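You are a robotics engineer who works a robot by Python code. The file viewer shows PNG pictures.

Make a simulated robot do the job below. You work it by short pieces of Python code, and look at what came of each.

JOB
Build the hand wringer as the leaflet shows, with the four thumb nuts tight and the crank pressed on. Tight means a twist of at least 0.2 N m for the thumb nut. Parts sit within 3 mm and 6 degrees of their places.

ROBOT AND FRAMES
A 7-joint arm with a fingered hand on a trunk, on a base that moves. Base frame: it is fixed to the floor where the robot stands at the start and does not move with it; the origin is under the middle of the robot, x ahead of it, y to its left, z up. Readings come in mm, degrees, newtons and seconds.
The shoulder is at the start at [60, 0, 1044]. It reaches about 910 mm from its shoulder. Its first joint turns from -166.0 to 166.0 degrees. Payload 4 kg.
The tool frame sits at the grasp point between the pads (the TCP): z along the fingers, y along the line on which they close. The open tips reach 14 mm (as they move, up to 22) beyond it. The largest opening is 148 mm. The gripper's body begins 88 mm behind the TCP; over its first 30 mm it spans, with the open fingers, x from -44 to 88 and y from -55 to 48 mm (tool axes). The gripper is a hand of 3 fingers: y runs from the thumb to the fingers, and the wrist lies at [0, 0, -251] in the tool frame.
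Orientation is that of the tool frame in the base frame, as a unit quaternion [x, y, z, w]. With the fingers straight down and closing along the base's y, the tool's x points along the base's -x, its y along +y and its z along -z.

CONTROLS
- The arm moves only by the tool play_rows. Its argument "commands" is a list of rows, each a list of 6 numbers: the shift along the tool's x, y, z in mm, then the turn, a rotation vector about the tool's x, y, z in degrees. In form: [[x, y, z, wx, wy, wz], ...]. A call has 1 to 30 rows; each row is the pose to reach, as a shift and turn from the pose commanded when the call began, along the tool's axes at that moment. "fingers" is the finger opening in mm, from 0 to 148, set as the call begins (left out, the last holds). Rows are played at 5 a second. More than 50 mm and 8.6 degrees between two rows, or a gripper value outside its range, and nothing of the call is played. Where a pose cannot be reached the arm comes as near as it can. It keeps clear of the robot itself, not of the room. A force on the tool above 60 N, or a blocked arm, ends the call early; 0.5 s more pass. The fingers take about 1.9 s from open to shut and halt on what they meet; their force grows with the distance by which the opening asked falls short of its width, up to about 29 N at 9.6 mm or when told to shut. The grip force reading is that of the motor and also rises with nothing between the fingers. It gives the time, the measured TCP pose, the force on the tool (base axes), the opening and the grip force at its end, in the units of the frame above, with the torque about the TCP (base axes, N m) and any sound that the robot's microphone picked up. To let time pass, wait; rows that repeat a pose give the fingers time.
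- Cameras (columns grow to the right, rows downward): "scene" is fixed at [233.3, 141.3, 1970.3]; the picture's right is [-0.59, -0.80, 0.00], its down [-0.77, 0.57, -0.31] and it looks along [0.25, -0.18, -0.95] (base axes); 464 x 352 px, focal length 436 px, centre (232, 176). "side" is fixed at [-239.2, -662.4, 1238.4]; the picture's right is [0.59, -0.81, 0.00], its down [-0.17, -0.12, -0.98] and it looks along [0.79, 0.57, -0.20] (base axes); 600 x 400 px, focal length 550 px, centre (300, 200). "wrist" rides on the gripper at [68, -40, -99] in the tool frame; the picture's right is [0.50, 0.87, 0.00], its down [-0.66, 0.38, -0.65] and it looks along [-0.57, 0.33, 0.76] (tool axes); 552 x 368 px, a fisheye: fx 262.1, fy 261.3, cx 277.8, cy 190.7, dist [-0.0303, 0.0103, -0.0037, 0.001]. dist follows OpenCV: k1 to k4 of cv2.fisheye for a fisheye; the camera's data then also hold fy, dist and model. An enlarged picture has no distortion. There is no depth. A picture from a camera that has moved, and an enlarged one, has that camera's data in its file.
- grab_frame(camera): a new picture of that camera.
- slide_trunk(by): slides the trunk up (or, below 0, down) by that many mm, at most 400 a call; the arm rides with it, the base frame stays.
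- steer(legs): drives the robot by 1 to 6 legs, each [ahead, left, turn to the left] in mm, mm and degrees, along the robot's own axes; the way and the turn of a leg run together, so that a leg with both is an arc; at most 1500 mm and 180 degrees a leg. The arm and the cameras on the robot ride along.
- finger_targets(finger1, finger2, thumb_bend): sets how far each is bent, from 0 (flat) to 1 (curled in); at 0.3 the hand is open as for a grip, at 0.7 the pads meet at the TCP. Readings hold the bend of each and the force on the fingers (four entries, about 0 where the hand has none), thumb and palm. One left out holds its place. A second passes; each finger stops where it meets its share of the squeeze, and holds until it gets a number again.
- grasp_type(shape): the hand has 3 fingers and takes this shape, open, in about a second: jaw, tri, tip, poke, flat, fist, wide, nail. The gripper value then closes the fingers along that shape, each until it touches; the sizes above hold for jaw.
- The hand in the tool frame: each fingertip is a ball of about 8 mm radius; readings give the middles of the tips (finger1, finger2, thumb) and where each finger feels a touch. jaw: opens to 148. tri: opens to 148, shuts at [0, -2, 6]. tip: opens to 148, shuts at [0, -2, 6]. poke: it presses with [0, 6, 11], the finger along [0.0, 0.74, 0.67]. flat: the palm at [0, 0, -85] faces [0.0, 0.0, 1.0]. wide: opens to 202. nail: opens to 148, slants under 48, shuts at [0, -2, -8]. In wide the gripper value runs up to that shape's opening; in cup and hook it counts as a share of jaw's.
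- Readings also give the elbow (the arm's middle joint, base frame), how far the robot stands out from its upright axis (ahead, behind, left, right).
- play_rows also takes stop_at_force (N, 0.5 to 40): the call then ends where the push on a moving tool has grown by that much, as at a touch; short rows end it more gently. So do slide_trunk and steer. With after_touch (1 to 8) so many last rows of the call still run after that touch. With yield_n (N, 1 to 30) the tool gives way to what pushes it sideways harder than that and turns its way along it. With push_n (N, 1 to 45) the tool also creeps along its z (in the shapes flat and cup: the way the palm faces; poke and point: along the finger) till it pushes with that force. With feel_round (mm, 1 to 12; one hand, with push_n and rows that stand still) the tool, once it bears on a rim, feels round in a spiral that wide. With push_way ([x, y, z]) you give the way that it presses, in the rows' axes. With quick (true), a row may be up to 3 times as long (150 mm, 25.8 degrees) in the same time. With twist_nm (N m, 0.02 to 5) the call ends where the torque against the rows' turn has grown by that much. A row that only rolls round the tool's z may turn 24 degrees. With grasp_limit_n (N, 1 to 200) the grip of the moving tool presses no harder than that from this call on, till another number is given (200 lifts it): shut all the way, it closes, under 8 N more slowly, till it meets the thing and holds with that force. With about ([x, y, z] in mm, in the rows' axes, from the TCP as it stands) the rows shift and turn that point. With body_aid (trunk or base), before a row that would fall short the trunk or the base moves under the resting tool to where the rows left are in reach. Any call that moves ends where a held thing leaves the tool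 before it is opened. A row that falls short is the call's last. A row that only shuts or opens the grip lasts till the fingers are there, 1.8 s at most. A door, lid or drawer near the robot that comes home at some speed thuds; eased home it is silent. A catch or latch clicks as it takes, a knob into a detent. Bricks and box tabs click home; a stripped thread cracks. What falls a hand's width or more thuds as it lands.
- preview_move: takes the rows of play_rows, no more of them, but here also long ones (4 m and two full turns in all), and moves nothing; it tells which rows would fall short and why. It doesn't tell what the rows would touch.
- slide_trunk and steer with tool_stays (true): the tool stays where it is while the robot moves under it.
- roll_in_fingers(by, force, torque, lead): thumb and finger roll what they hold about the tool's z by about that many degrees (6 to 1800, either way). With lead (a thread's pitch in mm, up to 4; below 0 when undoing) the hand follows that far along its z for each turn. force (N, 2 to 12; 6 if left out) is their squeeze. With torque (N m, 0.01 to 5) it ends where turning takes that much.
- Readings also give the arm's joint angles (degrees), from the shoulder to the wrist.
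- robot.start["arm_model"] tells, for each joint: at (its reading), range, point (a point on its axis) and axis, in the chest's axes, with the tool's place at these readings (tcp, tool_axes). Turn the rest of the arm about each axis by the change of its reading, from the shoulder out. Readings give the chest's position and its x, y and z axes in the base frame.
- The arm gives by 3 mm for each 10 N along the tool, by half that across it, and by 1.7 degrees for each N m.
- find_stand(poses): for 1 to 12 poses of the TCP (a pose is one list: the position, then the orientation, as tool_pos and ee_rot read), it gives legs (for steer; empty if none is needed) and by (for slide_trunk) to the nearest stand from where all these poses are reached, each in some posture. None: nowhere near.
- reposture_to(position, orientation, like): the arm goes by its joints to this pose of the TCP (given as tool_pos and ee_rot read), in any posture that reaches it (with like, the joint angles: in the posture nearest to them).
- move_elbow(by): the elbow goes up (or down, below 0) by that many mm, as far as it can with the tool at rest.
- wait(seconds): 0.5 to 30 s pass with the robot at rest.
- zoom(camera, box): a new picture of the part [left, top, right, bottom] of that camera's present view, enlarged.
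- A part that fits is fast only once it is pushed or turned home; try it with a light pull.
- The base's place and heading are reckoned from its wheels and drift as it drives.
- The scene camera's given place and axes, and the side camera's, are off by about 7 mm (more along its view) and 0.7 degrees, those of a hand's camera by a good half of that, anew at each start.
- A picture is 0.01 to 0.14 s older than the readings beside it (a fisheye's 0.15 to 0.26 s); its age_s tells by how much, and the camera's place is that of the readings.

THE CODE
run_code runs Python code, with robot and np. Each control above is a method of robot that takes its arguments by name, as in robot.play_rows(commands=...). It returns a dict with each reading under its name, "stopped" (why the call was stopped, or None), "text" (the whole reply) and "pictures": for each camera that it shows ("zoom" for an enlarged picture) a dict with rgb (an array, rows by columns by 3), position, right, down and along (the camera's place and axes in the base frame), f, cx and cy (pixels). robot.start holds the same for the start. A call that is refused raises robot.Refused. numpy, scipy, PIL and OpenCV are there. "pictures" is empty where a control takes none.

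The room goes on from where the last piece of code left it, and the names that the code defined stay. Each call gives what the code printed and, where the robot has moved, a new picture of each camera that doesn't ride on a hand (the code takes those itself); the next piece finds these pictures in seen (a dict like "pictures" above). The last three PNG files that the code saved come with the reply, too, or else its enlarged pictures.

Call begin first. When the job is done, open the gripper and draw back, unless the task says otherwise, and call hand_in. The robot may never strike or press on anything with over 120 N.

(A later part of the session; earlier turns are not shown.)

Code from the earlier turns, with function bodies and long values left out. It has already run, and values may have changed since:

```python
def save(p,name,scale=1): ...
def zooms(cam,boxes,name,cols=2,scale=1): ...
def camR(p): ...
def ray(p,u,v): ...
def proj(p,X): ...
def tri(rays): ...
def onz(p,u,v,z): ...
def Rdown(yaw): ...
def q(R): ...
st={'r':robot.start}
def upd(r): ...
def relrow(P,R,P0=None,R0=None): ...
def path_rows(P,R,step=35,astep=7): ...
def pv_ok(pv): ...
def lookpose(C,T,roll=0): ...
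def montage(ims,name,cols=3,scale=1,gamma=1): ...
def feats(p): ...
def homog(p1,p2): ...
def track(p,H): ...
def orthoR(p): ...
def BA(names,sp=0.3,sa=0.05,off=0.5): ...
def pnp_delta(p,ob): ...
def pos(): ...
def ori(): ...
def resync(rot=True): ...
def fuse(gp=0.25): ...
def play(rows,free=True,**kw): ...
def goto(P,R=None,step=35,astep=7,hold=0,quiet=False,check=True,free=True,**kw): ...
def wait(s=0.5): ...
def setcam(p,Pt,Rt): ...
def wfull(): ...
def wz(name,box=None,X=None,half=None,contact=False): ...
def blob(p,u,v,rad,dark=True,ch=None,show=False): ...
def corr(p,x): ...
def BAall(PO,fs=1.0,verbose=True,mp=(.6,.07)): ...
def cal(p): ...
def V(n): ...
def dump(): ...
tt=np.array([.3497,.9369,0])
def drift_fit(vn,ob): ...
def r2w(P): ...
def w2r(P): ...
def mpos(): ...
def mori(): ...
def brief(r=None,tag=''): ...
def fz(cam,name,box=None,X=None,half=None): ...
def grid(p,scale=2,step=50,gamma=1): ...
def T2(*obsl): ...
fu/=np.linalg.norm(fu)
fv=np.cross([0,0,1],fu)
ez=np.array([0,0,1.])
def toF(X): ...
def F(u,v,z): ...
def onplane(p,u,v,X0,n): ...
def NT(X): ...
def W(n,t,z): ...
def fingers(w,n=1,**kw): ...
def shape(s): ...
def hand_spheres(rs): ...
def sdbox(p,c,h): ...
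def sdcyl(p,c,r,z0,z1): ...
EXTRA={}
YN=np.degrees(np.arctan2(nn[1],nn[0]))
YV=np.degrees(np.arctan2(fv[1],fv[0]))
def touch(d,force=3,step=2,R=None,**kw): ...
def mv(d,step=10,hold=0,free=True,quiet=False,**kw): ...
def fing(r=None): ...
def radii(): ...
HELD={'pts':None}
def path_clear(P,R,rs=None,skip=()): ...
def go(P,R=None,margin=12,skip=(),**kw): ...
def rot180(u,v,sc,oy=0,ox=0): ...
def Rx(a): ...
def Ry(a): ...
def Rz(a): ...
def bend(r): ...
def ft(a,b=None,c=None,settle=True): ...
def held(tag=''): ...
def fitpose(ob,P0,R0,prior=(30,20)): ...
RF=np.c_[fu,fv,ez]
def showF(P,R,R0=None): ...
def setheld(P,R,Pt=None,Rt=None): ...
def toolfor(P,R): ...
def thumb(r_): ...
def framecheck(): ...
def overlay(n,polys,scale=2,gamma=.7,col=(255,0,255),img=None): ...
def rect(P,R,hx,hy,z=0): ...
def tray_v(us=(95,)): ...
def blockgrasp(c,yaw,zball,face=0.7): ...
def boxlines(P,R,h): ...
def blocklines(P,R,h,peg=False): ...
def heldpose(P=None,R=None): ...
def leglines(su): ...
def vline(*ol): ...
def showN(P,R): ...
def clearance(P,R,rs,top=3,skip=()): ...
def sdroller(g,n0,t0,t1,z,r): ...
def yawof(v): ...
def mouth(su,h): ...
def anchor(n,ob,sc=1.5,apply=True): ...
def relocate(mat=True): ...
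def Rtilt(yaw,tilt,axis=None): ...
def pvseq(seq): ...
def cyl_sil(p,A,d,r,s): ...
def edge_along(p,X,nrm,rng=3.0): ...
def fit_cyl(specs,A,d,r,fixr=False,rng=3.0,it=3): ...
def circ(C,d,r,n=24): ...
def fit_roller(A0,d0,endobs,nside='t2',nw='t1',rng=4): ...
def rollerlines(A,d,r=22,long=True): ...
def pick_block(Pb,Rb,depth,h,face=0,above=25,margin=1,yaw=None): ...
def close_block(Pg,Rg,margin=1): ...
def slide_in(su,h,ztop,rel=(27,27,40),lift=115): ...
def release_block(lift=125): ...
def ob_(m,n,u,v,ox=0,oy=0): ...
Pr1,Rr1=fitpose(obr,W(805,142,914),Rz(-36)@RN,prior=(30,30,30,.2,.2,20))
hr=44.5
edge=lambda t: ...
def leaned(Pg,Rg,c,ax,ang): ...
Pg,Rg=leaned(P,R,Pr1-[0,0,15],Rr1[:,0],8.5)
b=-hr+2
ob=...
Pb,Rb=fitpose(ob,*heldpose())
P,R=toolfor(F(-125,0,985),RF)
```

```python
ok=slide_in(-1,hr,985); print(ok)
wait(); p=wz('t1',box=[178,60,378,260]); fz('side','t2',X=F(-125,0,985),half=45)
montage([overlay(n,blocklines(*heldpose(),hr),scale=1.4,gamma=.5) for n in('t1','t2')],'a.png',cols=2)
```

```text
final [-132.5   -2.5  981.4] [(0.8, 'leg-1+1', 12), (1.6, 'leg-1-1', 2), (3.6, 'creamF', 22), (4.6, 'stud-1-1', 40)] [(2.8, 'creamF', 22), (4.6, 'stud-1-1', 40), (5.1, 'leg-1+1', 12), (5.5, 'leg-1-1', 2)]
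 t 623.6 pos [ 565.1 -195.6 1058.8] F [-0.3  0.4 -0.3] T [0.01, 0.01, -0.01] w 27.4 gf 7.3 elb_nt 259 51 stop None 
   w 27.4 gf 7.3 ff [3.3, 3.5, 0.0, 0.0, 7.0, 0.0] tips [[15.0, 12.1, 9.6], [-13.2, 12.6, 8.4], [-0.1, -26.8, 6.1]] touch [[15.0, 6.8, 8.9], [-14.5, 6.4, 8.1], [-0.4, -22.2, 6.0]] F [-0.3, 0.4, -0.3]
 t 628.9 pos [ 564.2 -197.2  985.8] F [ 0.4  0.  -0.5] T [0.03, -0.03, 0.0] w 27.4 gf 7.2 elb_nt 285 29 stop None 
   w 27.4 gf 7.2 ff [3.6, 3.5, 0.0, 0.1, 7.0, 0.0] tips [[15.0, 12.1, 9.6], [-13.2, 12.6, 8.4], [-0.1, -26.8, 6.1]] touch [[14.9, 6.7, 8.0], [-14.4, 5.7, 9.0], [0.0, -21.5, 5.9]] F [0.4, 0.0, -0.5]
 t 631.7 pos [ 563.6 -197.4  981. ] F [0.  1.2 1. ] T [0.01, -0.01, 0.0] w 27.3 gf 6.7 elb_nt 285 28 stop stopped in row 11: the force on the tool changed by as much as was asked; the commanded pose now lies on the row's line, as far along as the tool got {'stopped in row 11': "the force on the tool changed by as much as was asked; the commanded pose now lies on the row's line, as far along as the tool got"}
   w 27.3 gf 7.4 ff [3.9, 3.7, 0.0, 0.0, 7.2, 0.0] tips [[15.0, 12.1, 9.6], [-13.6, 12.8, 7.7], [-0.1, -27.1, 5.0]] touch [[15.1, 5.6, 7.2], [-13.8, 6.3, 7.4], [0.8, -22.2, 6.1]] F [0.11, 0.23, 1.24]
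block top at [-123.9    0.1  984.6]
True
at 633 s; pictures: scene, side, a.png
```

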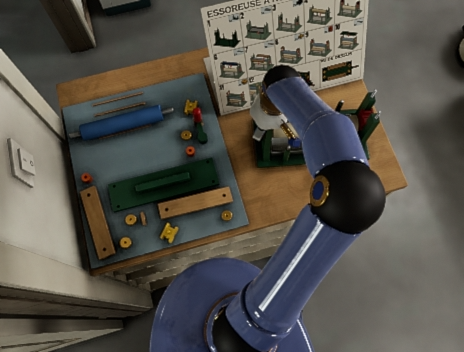

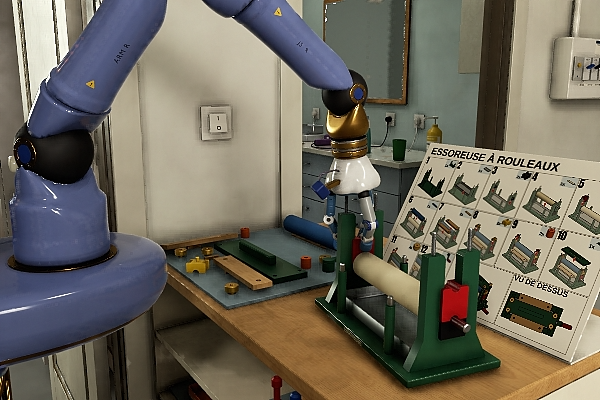

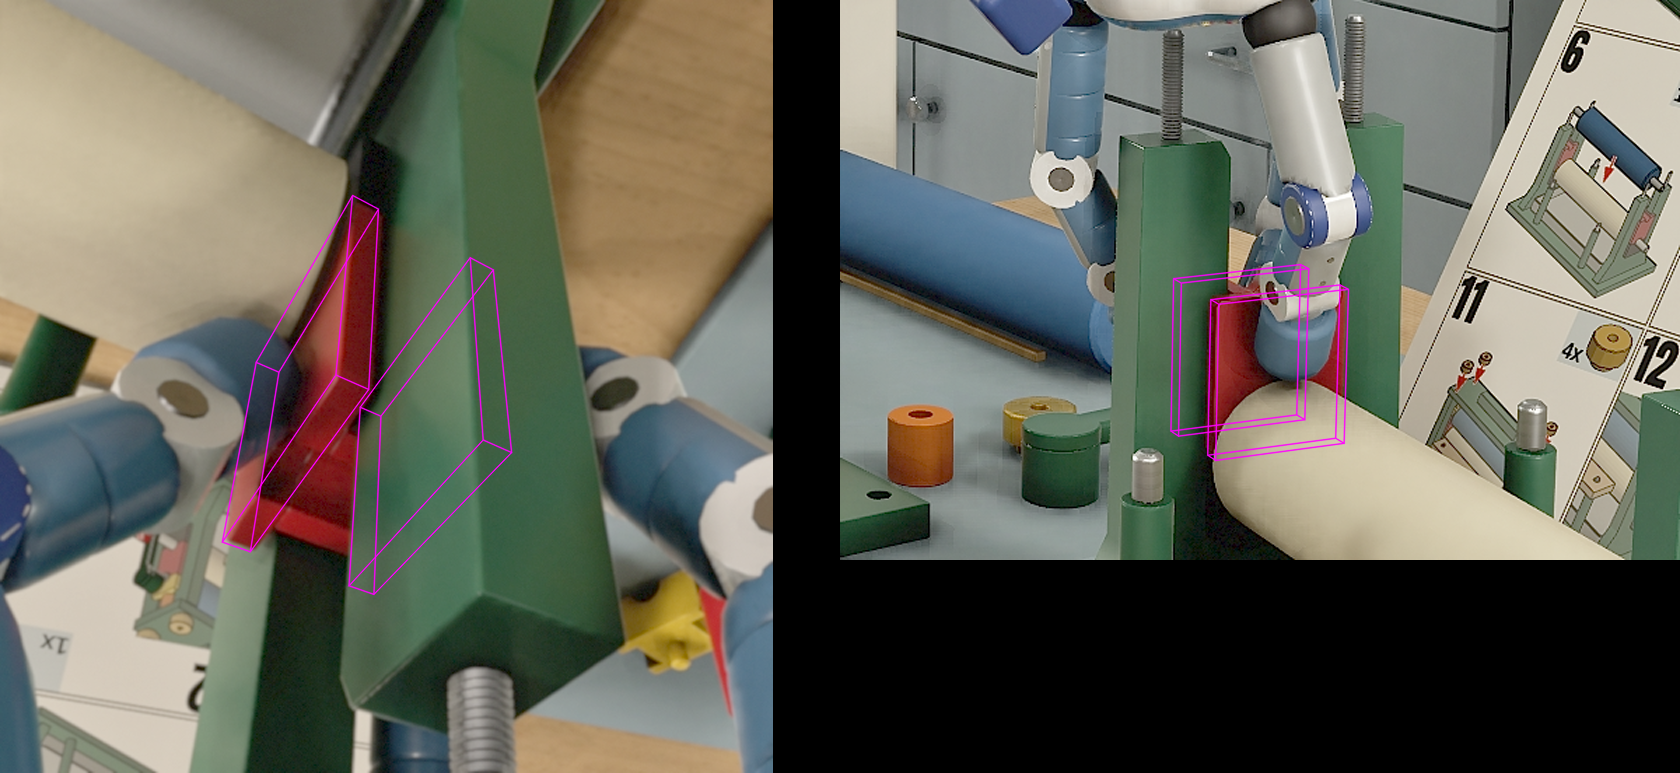

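```python
release_block()
fz('side','t2',X=F(-125,0,975),half=33)
montage([overlay('t2',blocklines(F(-125,0,985),RF,hr),scale=1.4,gamma=.5)],'a.png',cols=1)
```

```text
w 45.3 gf 0.0 ff [0.1, 0.1, 0.0, 0.0, 0.0, 0.0] tips [[25.5, 14.3, 6.5], [-25.2, 15.1, 5.1], [0.5, -41.4, 5.8]] touch None F [0.14, -0.08, -0.1]
 t 640.0 pos [ 564.  -196.1 1106. ] F [-0.5 -0.7  0.1] T [-0.03, 0.04, 0.0] w 45.3 gf 0.1 elb_nt 250 67 stop None 
   w 45.3 gf 0.1 ff [0.1, 0.0, 0.0, 0.0, 0.0, 0.0] tips [[25.5, 14.3, 6.5], [-25.2, 15.1, 5.1], [0.5, -41.4, 5.8]] touch None F [-0.5, -0.7, 0.1]
at 640 s; pictures: scene, side, a.png
```

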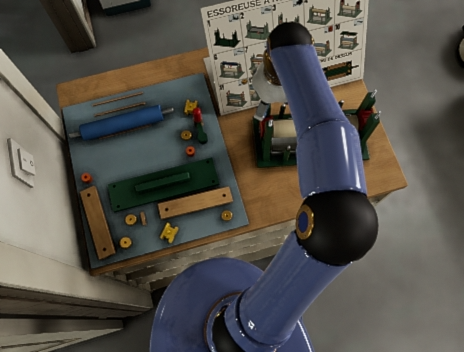

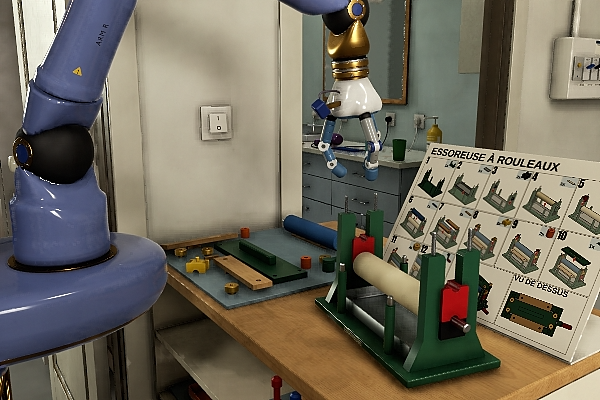

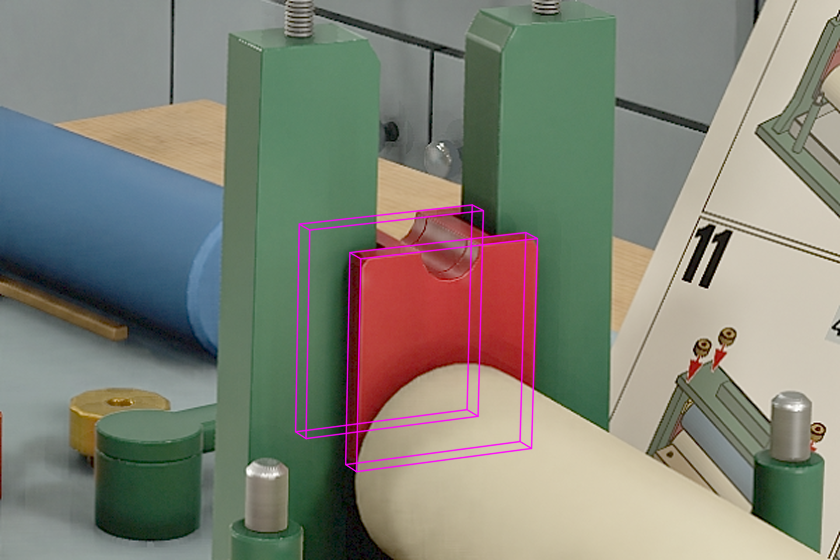

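```python
import linecache
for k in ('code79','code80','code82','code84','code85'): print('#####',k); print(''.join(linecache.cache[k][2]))
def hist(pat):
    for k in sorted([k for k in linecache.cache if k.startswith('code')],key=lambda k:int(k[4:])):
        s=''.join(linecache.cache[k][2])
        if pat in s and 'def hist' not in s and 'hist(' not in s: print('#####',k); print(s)
print(st['r']['joint angles'])
```

```text
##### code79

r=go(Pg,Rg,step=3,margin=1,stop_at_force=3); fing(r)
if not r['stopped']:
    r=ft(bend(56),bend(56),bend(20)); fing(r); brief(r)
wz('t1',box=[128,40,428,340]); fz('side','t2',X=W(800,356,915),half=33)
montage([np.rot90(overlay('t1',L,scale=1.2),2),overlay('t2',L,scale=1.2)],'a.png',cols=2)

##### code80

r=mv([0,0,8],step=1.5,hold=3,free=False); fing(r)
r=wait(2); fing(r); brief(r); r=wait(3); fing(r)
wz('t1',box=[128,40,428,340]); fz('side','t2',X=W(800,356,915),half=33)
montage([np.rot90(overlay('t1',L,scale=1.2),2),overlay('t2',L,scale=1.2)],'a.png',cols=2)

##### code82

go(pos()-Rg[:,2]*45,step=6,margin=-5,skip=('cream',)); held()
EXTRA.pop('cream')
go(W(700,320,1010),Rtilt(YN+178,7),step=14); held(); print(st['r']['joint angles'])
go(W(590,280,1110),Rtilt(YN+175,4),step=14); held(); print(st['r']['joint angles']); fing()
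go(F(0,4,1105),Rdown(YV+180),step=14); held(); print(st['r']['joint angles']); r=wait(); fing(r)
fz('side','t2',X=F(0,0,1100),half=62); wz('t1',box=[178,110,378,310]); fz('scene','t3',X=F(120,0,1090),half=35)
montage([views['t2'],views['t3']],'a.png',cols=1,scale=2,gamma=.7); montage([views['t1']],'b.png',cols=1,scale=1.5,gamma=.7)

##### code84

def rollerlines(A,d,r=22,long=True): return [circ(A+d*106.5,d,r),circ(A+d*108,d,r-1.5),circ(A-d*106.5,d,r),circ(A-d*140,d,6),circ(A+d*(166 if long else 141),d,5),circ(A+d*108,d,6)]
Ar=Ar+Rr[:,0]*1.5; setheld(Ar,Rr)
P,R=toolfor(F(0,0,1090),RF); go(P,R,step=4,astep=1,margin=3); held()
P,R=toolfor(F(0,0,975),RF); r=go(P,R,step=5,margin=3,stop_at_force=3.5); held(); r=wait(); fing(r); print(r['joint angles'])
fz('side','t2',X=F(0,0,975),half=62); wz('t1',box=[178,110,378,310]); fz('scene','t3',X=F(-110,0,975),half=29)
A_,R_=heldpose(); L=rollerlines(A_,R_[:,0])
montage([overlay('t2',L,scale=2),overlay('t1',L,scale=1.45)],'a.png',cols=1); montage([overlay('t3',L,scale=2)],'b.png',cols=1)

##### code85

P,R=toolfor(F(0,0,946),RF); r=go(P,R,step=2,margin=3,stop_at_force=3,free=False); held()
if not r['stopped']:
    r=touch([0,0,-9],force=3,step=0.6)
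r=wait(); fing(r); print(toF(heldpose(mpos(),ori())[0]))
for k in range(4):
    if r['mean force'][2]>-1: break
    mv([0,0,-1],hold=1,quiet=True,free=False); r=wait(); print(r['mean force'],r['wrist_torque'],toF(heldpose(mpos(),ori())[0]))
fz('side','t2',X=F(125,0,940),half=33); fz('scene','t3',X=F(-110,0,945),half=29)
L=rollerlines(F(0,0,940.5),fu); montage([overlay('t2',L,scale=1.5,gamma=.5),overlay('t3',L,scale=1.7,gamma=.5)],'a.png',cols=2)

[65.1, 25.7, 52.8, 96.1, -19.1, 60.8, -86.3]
at 640 s; pictures: none, as the robot has not moved
```

```python
EXTRA['redF']=lambda f,g: np.minimum(sdbox(f,[125,0,950],[13.8,20,35]),sdbox(f,[-125,0,950],[13.8,20,35]))
Rg=Rdown(YN); Pg=W(744.8,361,890)-Rg@np.array([0,2,3.]); print(NT(Pg))
for dz in (0,5,10,20,30): print(dz,clearance(Pg-Rg[:,2]*dz,Rg,[74,74,36],4))
go(W(600,150,1130),Rdown(30)); r=ft(bend(74),bend(74),bend(36)); fing(r)
play([[0]*6],grasp_limit_n=26)
go(W(720,350,1010),Rg); go(Pg+[0,0,45],Rg,step=15); print(st['r']['joint angles']); wait()
wz('t1',box=[128,40,428,340]); fz('side','t2',X=W(745,361,915),half=33)
L=rollerlines(W(744.8,361,890),tt,long=False)
montage([np.rot90(overlay('t1',L,scale=1.5),2),overlay('t2',L,scale=1.5)],'a.png',cols=2)
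```

```text
[742.9 361.  893. ]
0 [(4.9, 'blue', 12), (11.0, 'mat', 2), (76.7, 'casing', 50), (82.0, 'wall', 50)]
5 [(5.1, 'blue', 2), (16.0, 'mat', 2), (76.7, 'casing', 50), (82.0, 'wall', 50)]
10 [(5.7, 'blue', 2), (21.0, 'mat', 2), (76.7, 'casing', 50), (82.0, 'wall', 50)]
20 [(9.0, 'blue', 2), (31.0, 'mat', 2), (76.7, 'casing', 50), (82.0, 'wall', 50)]
30 [(14.2, 'blue', 2), (41.0, 'mat', 2), (76.7, 'casing', 50), (82.0, 'wall', 50)]
 t 641.5 pos [ 613.9  -68.4 1129.2] F [-0.6 -1.1 -0.1] T [0.05, -0.03, -0.02] w 45.4 gf 0.1 elb_nt 283 120 stop None 
   w 82.8 gf 0.0 ff [0.0, 0.0, 0.0, 0.0, 0.0, 0.0] tips [[64.8, 37.1, 5.9], [-64.3, 37.1, 5.9], [0.0, -36.1, 5.7]] touch None F [0.39, -0.08, 0.17]
 t 646.5 pos [ 796.9   78.2 1010.3] F [-0.4  0.4  0.2] T [-0.02, 0.02, 0.01] w 83.5 gf 0.0 elb_nt 435 221 stop None 
 t 648.1 pos [821.3  78.3 939.3] F [0.2 0.6 0.1] T [0.0, 0.01, 0.03] w 83.5 gf 0.1 elb_nt 458 231 stop None 
[-2.0, 60.0, 29.0, 58.4, -26.9, 67.3, 28.3]
at 649 s; pictures: scene, side, a.png
```

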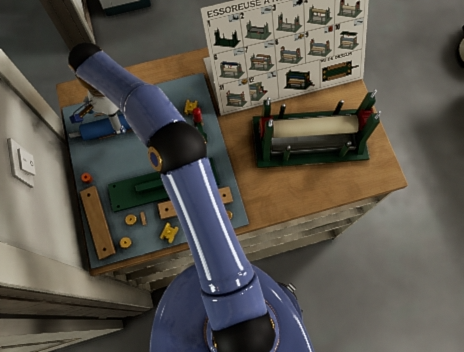

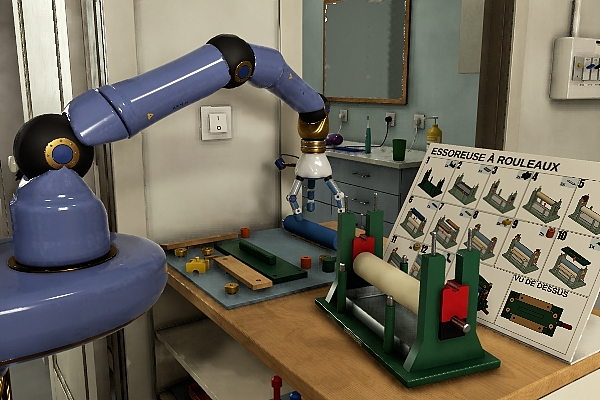

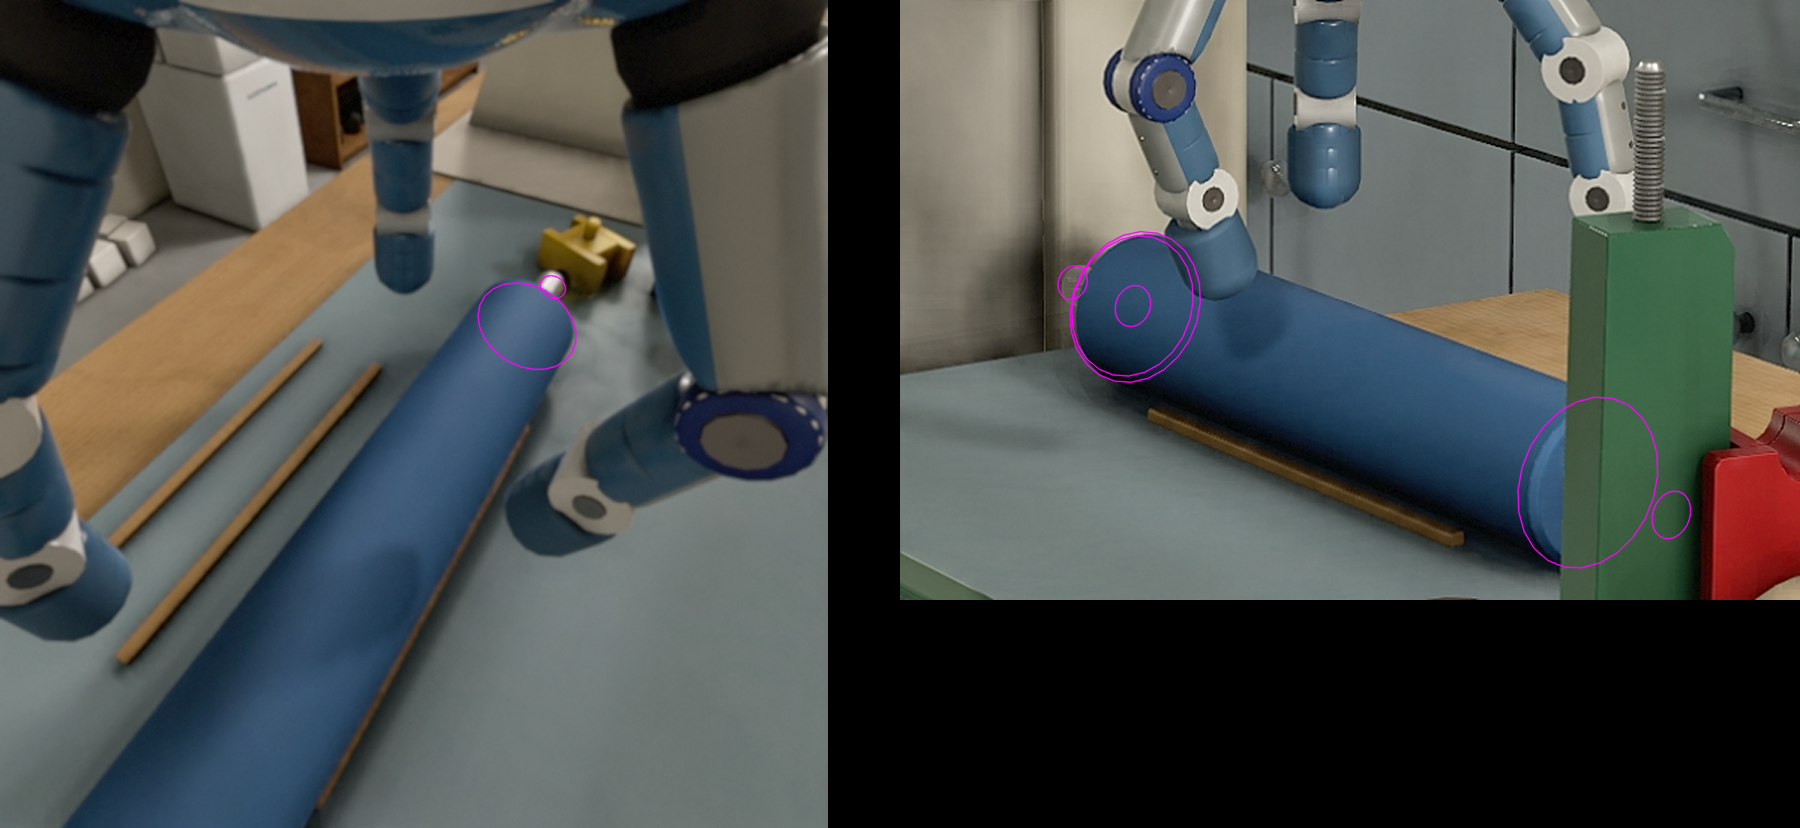

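```python
r=go(Pg,Rg,step=3,margin=1,stop_at_force=3); fing(r)
if r['stopped']: raise RuntimeError('touch')
r=ft(bend(58),bend(58),bend(26)); fing(r); brief(r)
r=ft(bend(46),bend(46),bend(14)); fing(r); brief(r)
r=mv([0,0,8],step=1.5,hold=3,free=False); fing(r)
r=wait(2); fing(r); brief(r)
wz('t1',box=[128,40,428,340]); fz('side','t2',X=W(745,361,915),half=33)
montage([np.rot90(overlay('t1',L,scale=1.2),2),overlay('t2',L,scale=1.2)],'a.png',cols=2)
```

```text
t 652.3 pos [822.4  77.8 892.6] F [-1.2 -0.2  0.1] T [-0.04, 0.0, -0.01] w 83.5 gf 0.0 elb_nt 470 236 stop None 
   w 83.5 gf 0.0 ff [0.1, 0.1, 0.1, 0.1, 0.1, 0.1] tips [[63.9, 37.1, 6.2], [-64.3, 37.1, 5.9], [0.4, -37.1, 5.6]] touch None F [-1.2, -0.2, 0.1]
   w 59.2 gf 4.6 ff [2.2, 3.0, 0.0, 0.0, 4.7, 0.1] tips [[48.8, 27.9, 6.4], [-47.8, 28.3, 6.1], [0.1, -27.7, 9.0]] touch [[48.9, 21.9, 5.1], [-48.6, 22.1, 5.8], [0.4, -20.9, 6.3]] F [0.09, -0.39, 1.81]
 t 654.4 pos [823.4  77.2 893.5] F [ 1.1 -0.4  1.8] T [-0.07, 0.04, 0.03] w 59.2 gf 4.6 elb_nt 470 236 stop None 
   w 55.7 gf 10.5 ff [4.7, 5.0, 0.0, 0.0, 12.5, 0.0] tips [[45.9, 28.8, 5.0], [-46.5, 29.9, 6.3], [0.5, -24.9, 10.5]] touch [[46.6, 22.8, 7.0], [-46.3, 23.5, 6.0], [0.0, -20.0, 9.9]] F [-3.42, -0.94, 3.51]
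 t 655.8 pos [821.1  77.6 894. ] F [-3.4 -0.8  3.3] T [0.05, 0.06, 0.02] w 55.7 gf 10.5 elb_nt 468 234 stop None 
 t 657.7 pos [823.9  78.9 899.9] F [ 0.   0.2 -6.1] T [0.01, 0.01, 0.0] w 55.8 gf 10.8 elb_nt 468 235 stop None 
   w 55.8 gf 10.8 ff [4.7, 5.4, 0.0, 0.0, 10.7, 0.0] tips [[45.9, 28.8, 5.0], [-46.5, 29.9, 6.3], [0.5, -24.9, 10.5]] touch [[46.0, 23.8, 6.9], [-46.1, 23.1, 7.0], [0.5, -20.1, 10.5]] F [0.0, 0.41, -5.71]
   w 55.8 gf 10.9 ff [4.7, 5.5, 0.1, 0.1, 10.6, 0.0] tips [[45.9, 28.8, 5.0], [-46.5, 29.9, 6.3], [0.5, -24.9, 10.5]] touch [[45.9, 22.6, 7.8], [-45.5, 23.5, 6.9], [0.0, -19.3, 10.0]] F [0.0, 0.1, -6.15]
 t 659.7 pos [823.9  78.9 899.9] F [ 0.2 -0.9 -6.1] T [-0.02, -0.01, -0.02] w 55.8 gf 10.9 elb_nt 468 235 stop None
at 660 s; pictures: scene, side, a.png
```

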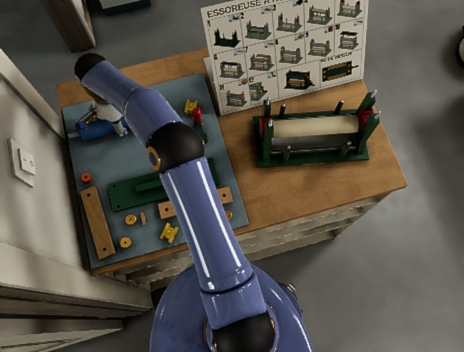

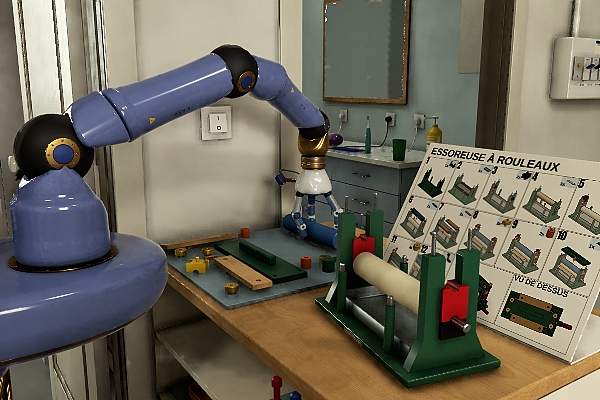

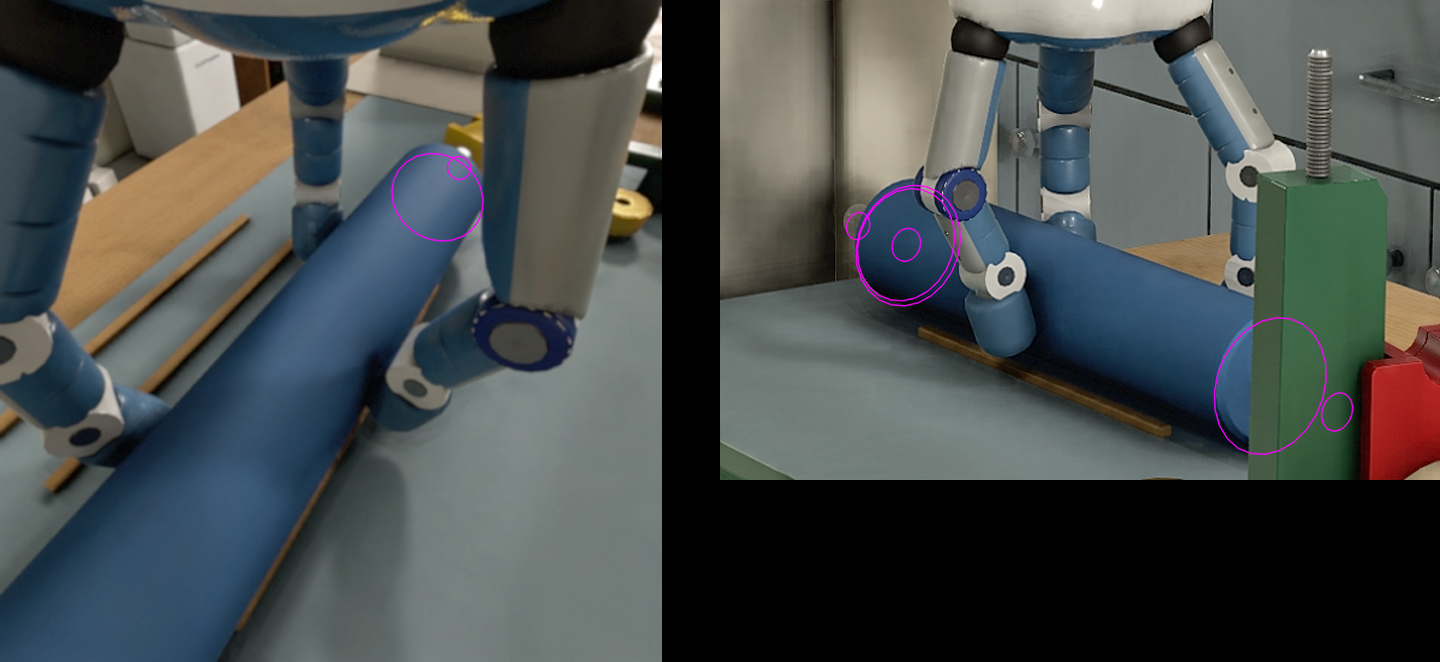

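```python
r=ft(bend(42),bend(42),bend(9)); fing(r); brief(r)
r=wait(2); fing(r); print(r['bend'])
```

```text
w 55.0 gf 13.8 ff [6.7, 6.9, 0.0, 0.0, 14.4, 0.0] tips [[44.9, 29.1, 5.2], [-44.5, 30.6, 5.5], [-0.6, -23.2, 10.4]] touch [[45.0, 23.9, 6.7], [-44.9, 23.4, 6.1], [-0.1, -18.8, 11.1]] F [-0.18, -0.22, -5.89]
 t 661.1 pos [823.9  78.9 899.8] F [ 0.2  0.4 -5.6] T [0.01, 0.02, -0.01] w 55.0 gf 13.8 elb_nt 468 235 stop None 
   w 55.0 gf 14.2 ff [6.7, 7.0, 0.1, 0.0, 14.4, 0.1] tips [[44.9, 29.1, 5.2], [-44.5, 30.6, 5.5], [-0.6, -23.2, 10.4]] touch [[44.5, 24.1, 7.2], [-44.7, 23.8, 6.6], [0.3, -19.4, 10.4]] F [-0.13, 0.08, -6.18]
[0.45, 0.45, 0.67]
at 663 s; pictures: scene, side
```

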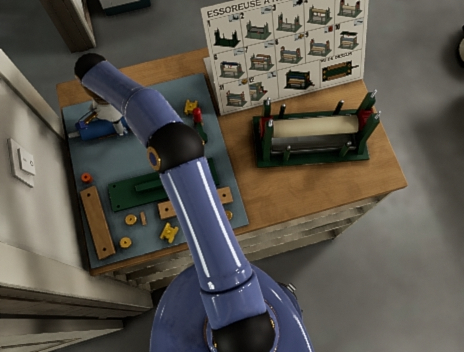

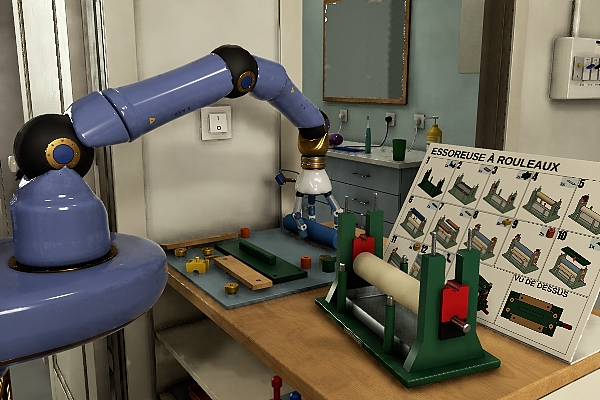

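```python
r=ft(bend(38),bend(38),0.73); fing(r); r=wait(1.5); fing(r)
go(pos()+[0,0,50],step=6,margin=-5,skip=('blue',)); held(); EXTRA.pop('blue')
go(W(700,330,1020),Rdown(YN),step=14); held(); fing()
go(W(600,290,1110),Rdown(YN-4),step=14); held(); fing()
go(F(0,-2,1105),Rdown(YV),step=14); held(); print(st['r']['joint angles']); r=wait(); fing(r); brief(r)
fz('side','t2',X=F(0,0,1100),half=62); wz('t1',box=[178,110,378,310]); fz('scene','t3',X=F(120,0,1090),half=35)
A0=pos()+ori()@np.array([0,3,7.]); d0=fu.copy(); L=rollerlines(A0,d0,long=False)
montage([overlay('t2',L,scale=2),overlay('t3',L,scale=2)],'a.png',cols=1); montage([overlay('t1',L,scale=1.4)],'b.png',cols=1)
```

```text
w 54.3 gf 19.8 ff [9.9, 10.0, 0.0, 0.0, 20.1, 0.1] tips [[44.6, 31.5, 5.9], [-44.7, 31.8, 5.7], [-0.3, -21.4, 10.5]] touch [[45.3, 27.0, 7.4], [-44.9, 27.5, 6.2], [-0.2, -15.6, 9.1]] F [0.04, -0.07, -6.09]
   w 54.3 gf 19.6 ff [9.8, 9.9, 0.1, 0.0, 20.1, 0.0] tips [[44.6, 31.5, 5.9], [-44.7, 31.8, 5.7], [-0.3, -21.4, 10.5]] touch [[44.8, 27.6, 7.2], [-45.1, 27.6, 7.3], [0.2, -16.2, 8.7]] F [-0.04, 0.08, -5.98]
 t 668.1 pos [822.5  78.  952.2] F [-0.1 -0.2 -5.3] T [0.0, 0.02, -0.01] w 54.3 gf 20.2 elb_nt 457 236 stop None 
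 t 670.0 pos [ 772.2   65.1 1019. ] F [ 0.3  0.3 -6.3] T [-0.02, 0.03, -0.01] w 53.9 gf 20.8 elb_nt 414 201 stop None 
   w 53.9 gf 20.8 ff [10.3, 10.2, 0.1, 0.0, 21.0, 0.1] tips [[43.9, 32.4, 6.9], [-44.7, 31.8, 5.7], [-0.3, -21.4, 10.5]] touch [[44.0, 27.4, 7.4], [-44.9, 27.1, 7.4], [0.5, -16.3, 8.8]] F [0.3, 0.3, -6.3]
 t 672.5 pos [ 663.3   61.8 1111. ] F [-0.9  0.1 -5.2] T [0.01, 0.02, 0.02] w 53.3 gf 21.1 elb_nt 309 187 stop None 
   w 53.3 gf 21.1 ff [10.4, 10.3, 0.0, 0.0, 21.2, 0.0] tips [[43.0, 32.0, 6.9], [-43.9, 32.1, 6.9], [-0.3, -21.4, 10.5]] touch [[43.2, 27.1, 7.2], [-43.4, 27.4, 6.5], [-0.3, -16.2, 9.6]] F [-0.9, 0.1, -5.2]
 t 678.9 pos [ 493.3 -310.1 1104.2] F [ 1.5 -0.3 -6.5] T [-0.01, 0.01, 0.0] w 53.2 gf 20.4 elb_nt 296 50 stop None 
[51.7, 32.3, 22.9, 76.0, -12.5, 74.2, -17.1]
   w 53.2 gf 20.8 ff [10.3, 10.4, 0.0, 0.0, 21.1, 0.0] tips [[42.4, 31.6, 7.2], [-43.1, 32.1, 7.4], [-0.3, -21.4, 10.5]] touch [[41.9, 26.8, 6.4], [-42.9, 26.9, 7.3], [-0.2, -16.7, 9.1]] F [0.3, 0.01, -5.98]
 t 679.4 pos [ 493.4 -310.  1104.3] F [-0.3 -0.2 -6.9] T [0.0, 0.04, -0.03] w 53.2 gf 20.8 elb_nt 293 47 stop None
at 679 s; pictures: scene, side, a.png, b.png
```

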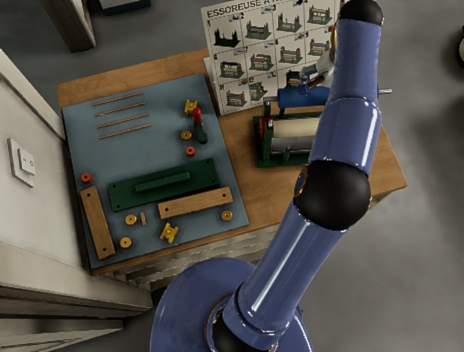

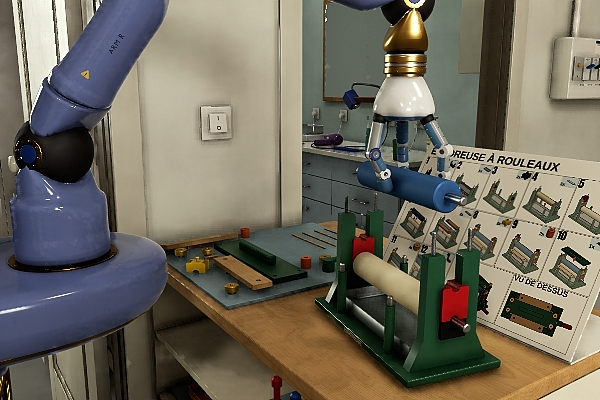

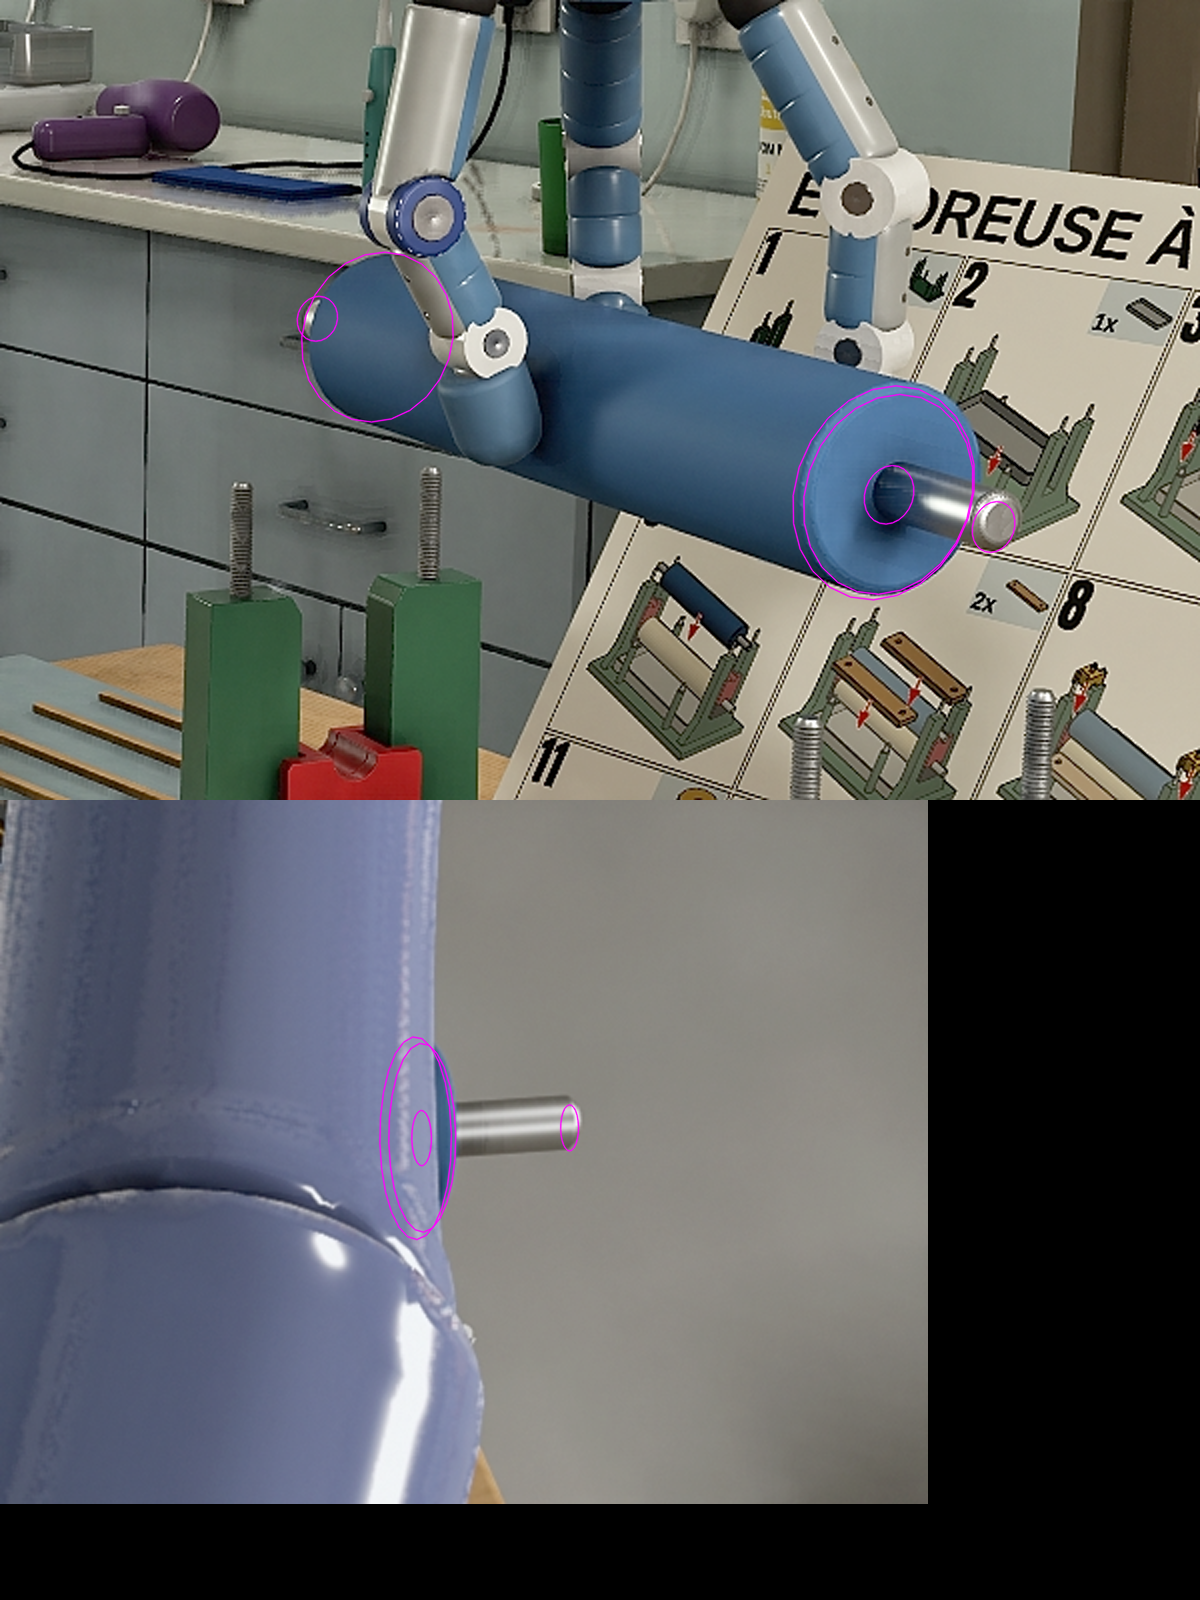

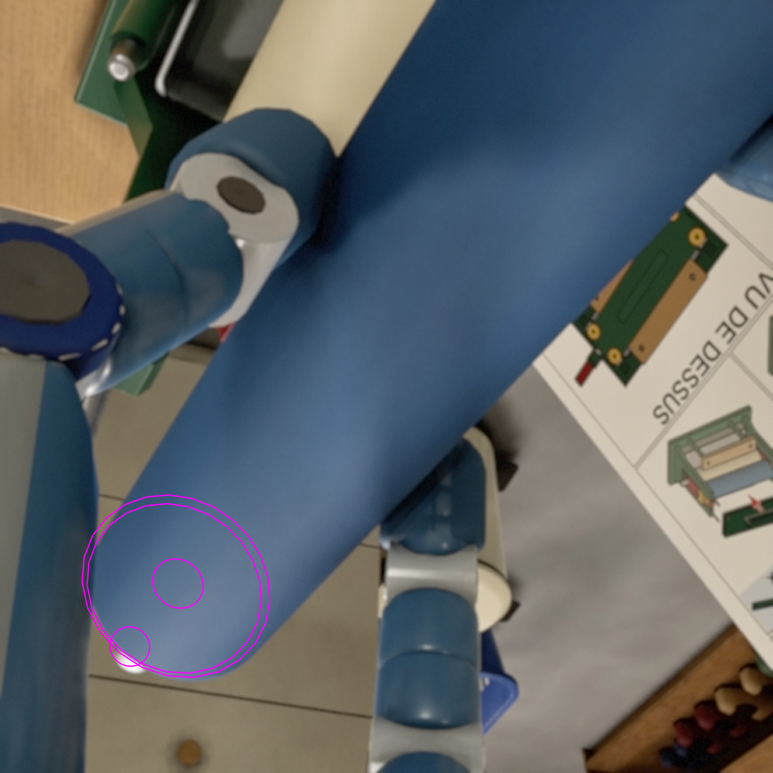

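```python
A,d,_=fit_cyl([('t2',np.r_[np.linspace(-95,-80,3),np.linspace(-10,100,12)],(0,1)),('t1',np.r_[np.linspace(60,100,5),np.linspace(20,35,3),np.linspace(-40,-15,4)],(0,1))],A0+fv*1.5,d0,22,fixr=True,rng=4)
ss=[]
for s_,n,u,v,sc in [(141,'t2',999,522,2),(108,'t2',892,490,2),(141,'t3',572,323,2)]:
    o,w=ray(V(n),u/sc,v/sc); M=np.c_[d,-w]; x=np.linalg.lstsq(M,o-A,rcond=None)[0]; ss.append(x[0]-s_); print('   end',round(x[0]-s_,1),'miss',round(np.linalg.norm(A+d*x[0]-o-w*x[1]),1))
Ar=A+d*np.mean(ss); y=np.cross(ez,d); y/=np.linalg.norm(y); Rr=np.c_[d,y,np.cross(d,y)]; showF(Ar,Rr); setheld(Ar,Rr); print(HELD['p'])
P,R=toolfor(F(0,0,1090),RF); go(P,R,step=4,astep=1,margin=3); held()
P,R=toolfor(F(0,0,1012),RF); r=go(P,R,step=4,margin=3,stop_at_force=3.5); held(); r=wait(); fing(r)
fz('side','t2',X=F(0,0,1005),half=62); wz('t1',box=[178,110,378,310]); fz('scene','t3',X=F(-110,0,1005),half=29); fz('scene','t4',X=F(120,0,1005),half=29)
A_,R_=heldpose(); L=rollerlines(A_,R_[:,0],long=False)
montage([overlay('t2',L,scale=2)],'a.png',cols=1); montage([overlay('t3',L,scale=2),overlay('t4',L,scale=2)],'b.png',cols=2)
```

```text
{('t1', 0): -0.3, ('t1', 1): -0.1, ('t2', 0): 0.0, ('t2', 1): -0.1}
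   end -0.1 miss 0.2
   end -1.2 miss 0.1
   end 0.4 miss 0.7
  in frame [   0.1    3.  1097.7] turn about u,v,z [-0.0, -0.47, -0.27]
[0.3 5.  7.1]
 t 680.2 pos [ 491.8 -307.4 1097.4] F [-0.1 -0.1 -6.5] T [-0.04, 0.01, 0.0] w 53.2 gf 21.0 elb_nt 294 47 stop None 
 t 684.6 pos [ 492.  -308.5 1019.2] F [-0.1 -0.2 -6.2] T [0.02, 0.02, 0.04] w 53.0 gf 21.5 elb_nt 304 34 stop None 
   w 53.0 gf 21.7 ff [10.4, 10.4, 0.0, 0.1, 21.1, 0.0] tips [[42.4, 31.6, 7.2], [-43.1, 32.1, 7.4], [-0.3, -21.4, 10.5]] touch [[41.8, 27.0, 7.0], [-43.3, 27.6, 7.1], [-0.4, -15.4, 9.0]] F [0.18, 0.22, -5.88]
at 685 s; pictures: scene, side, a.png, b.png
```

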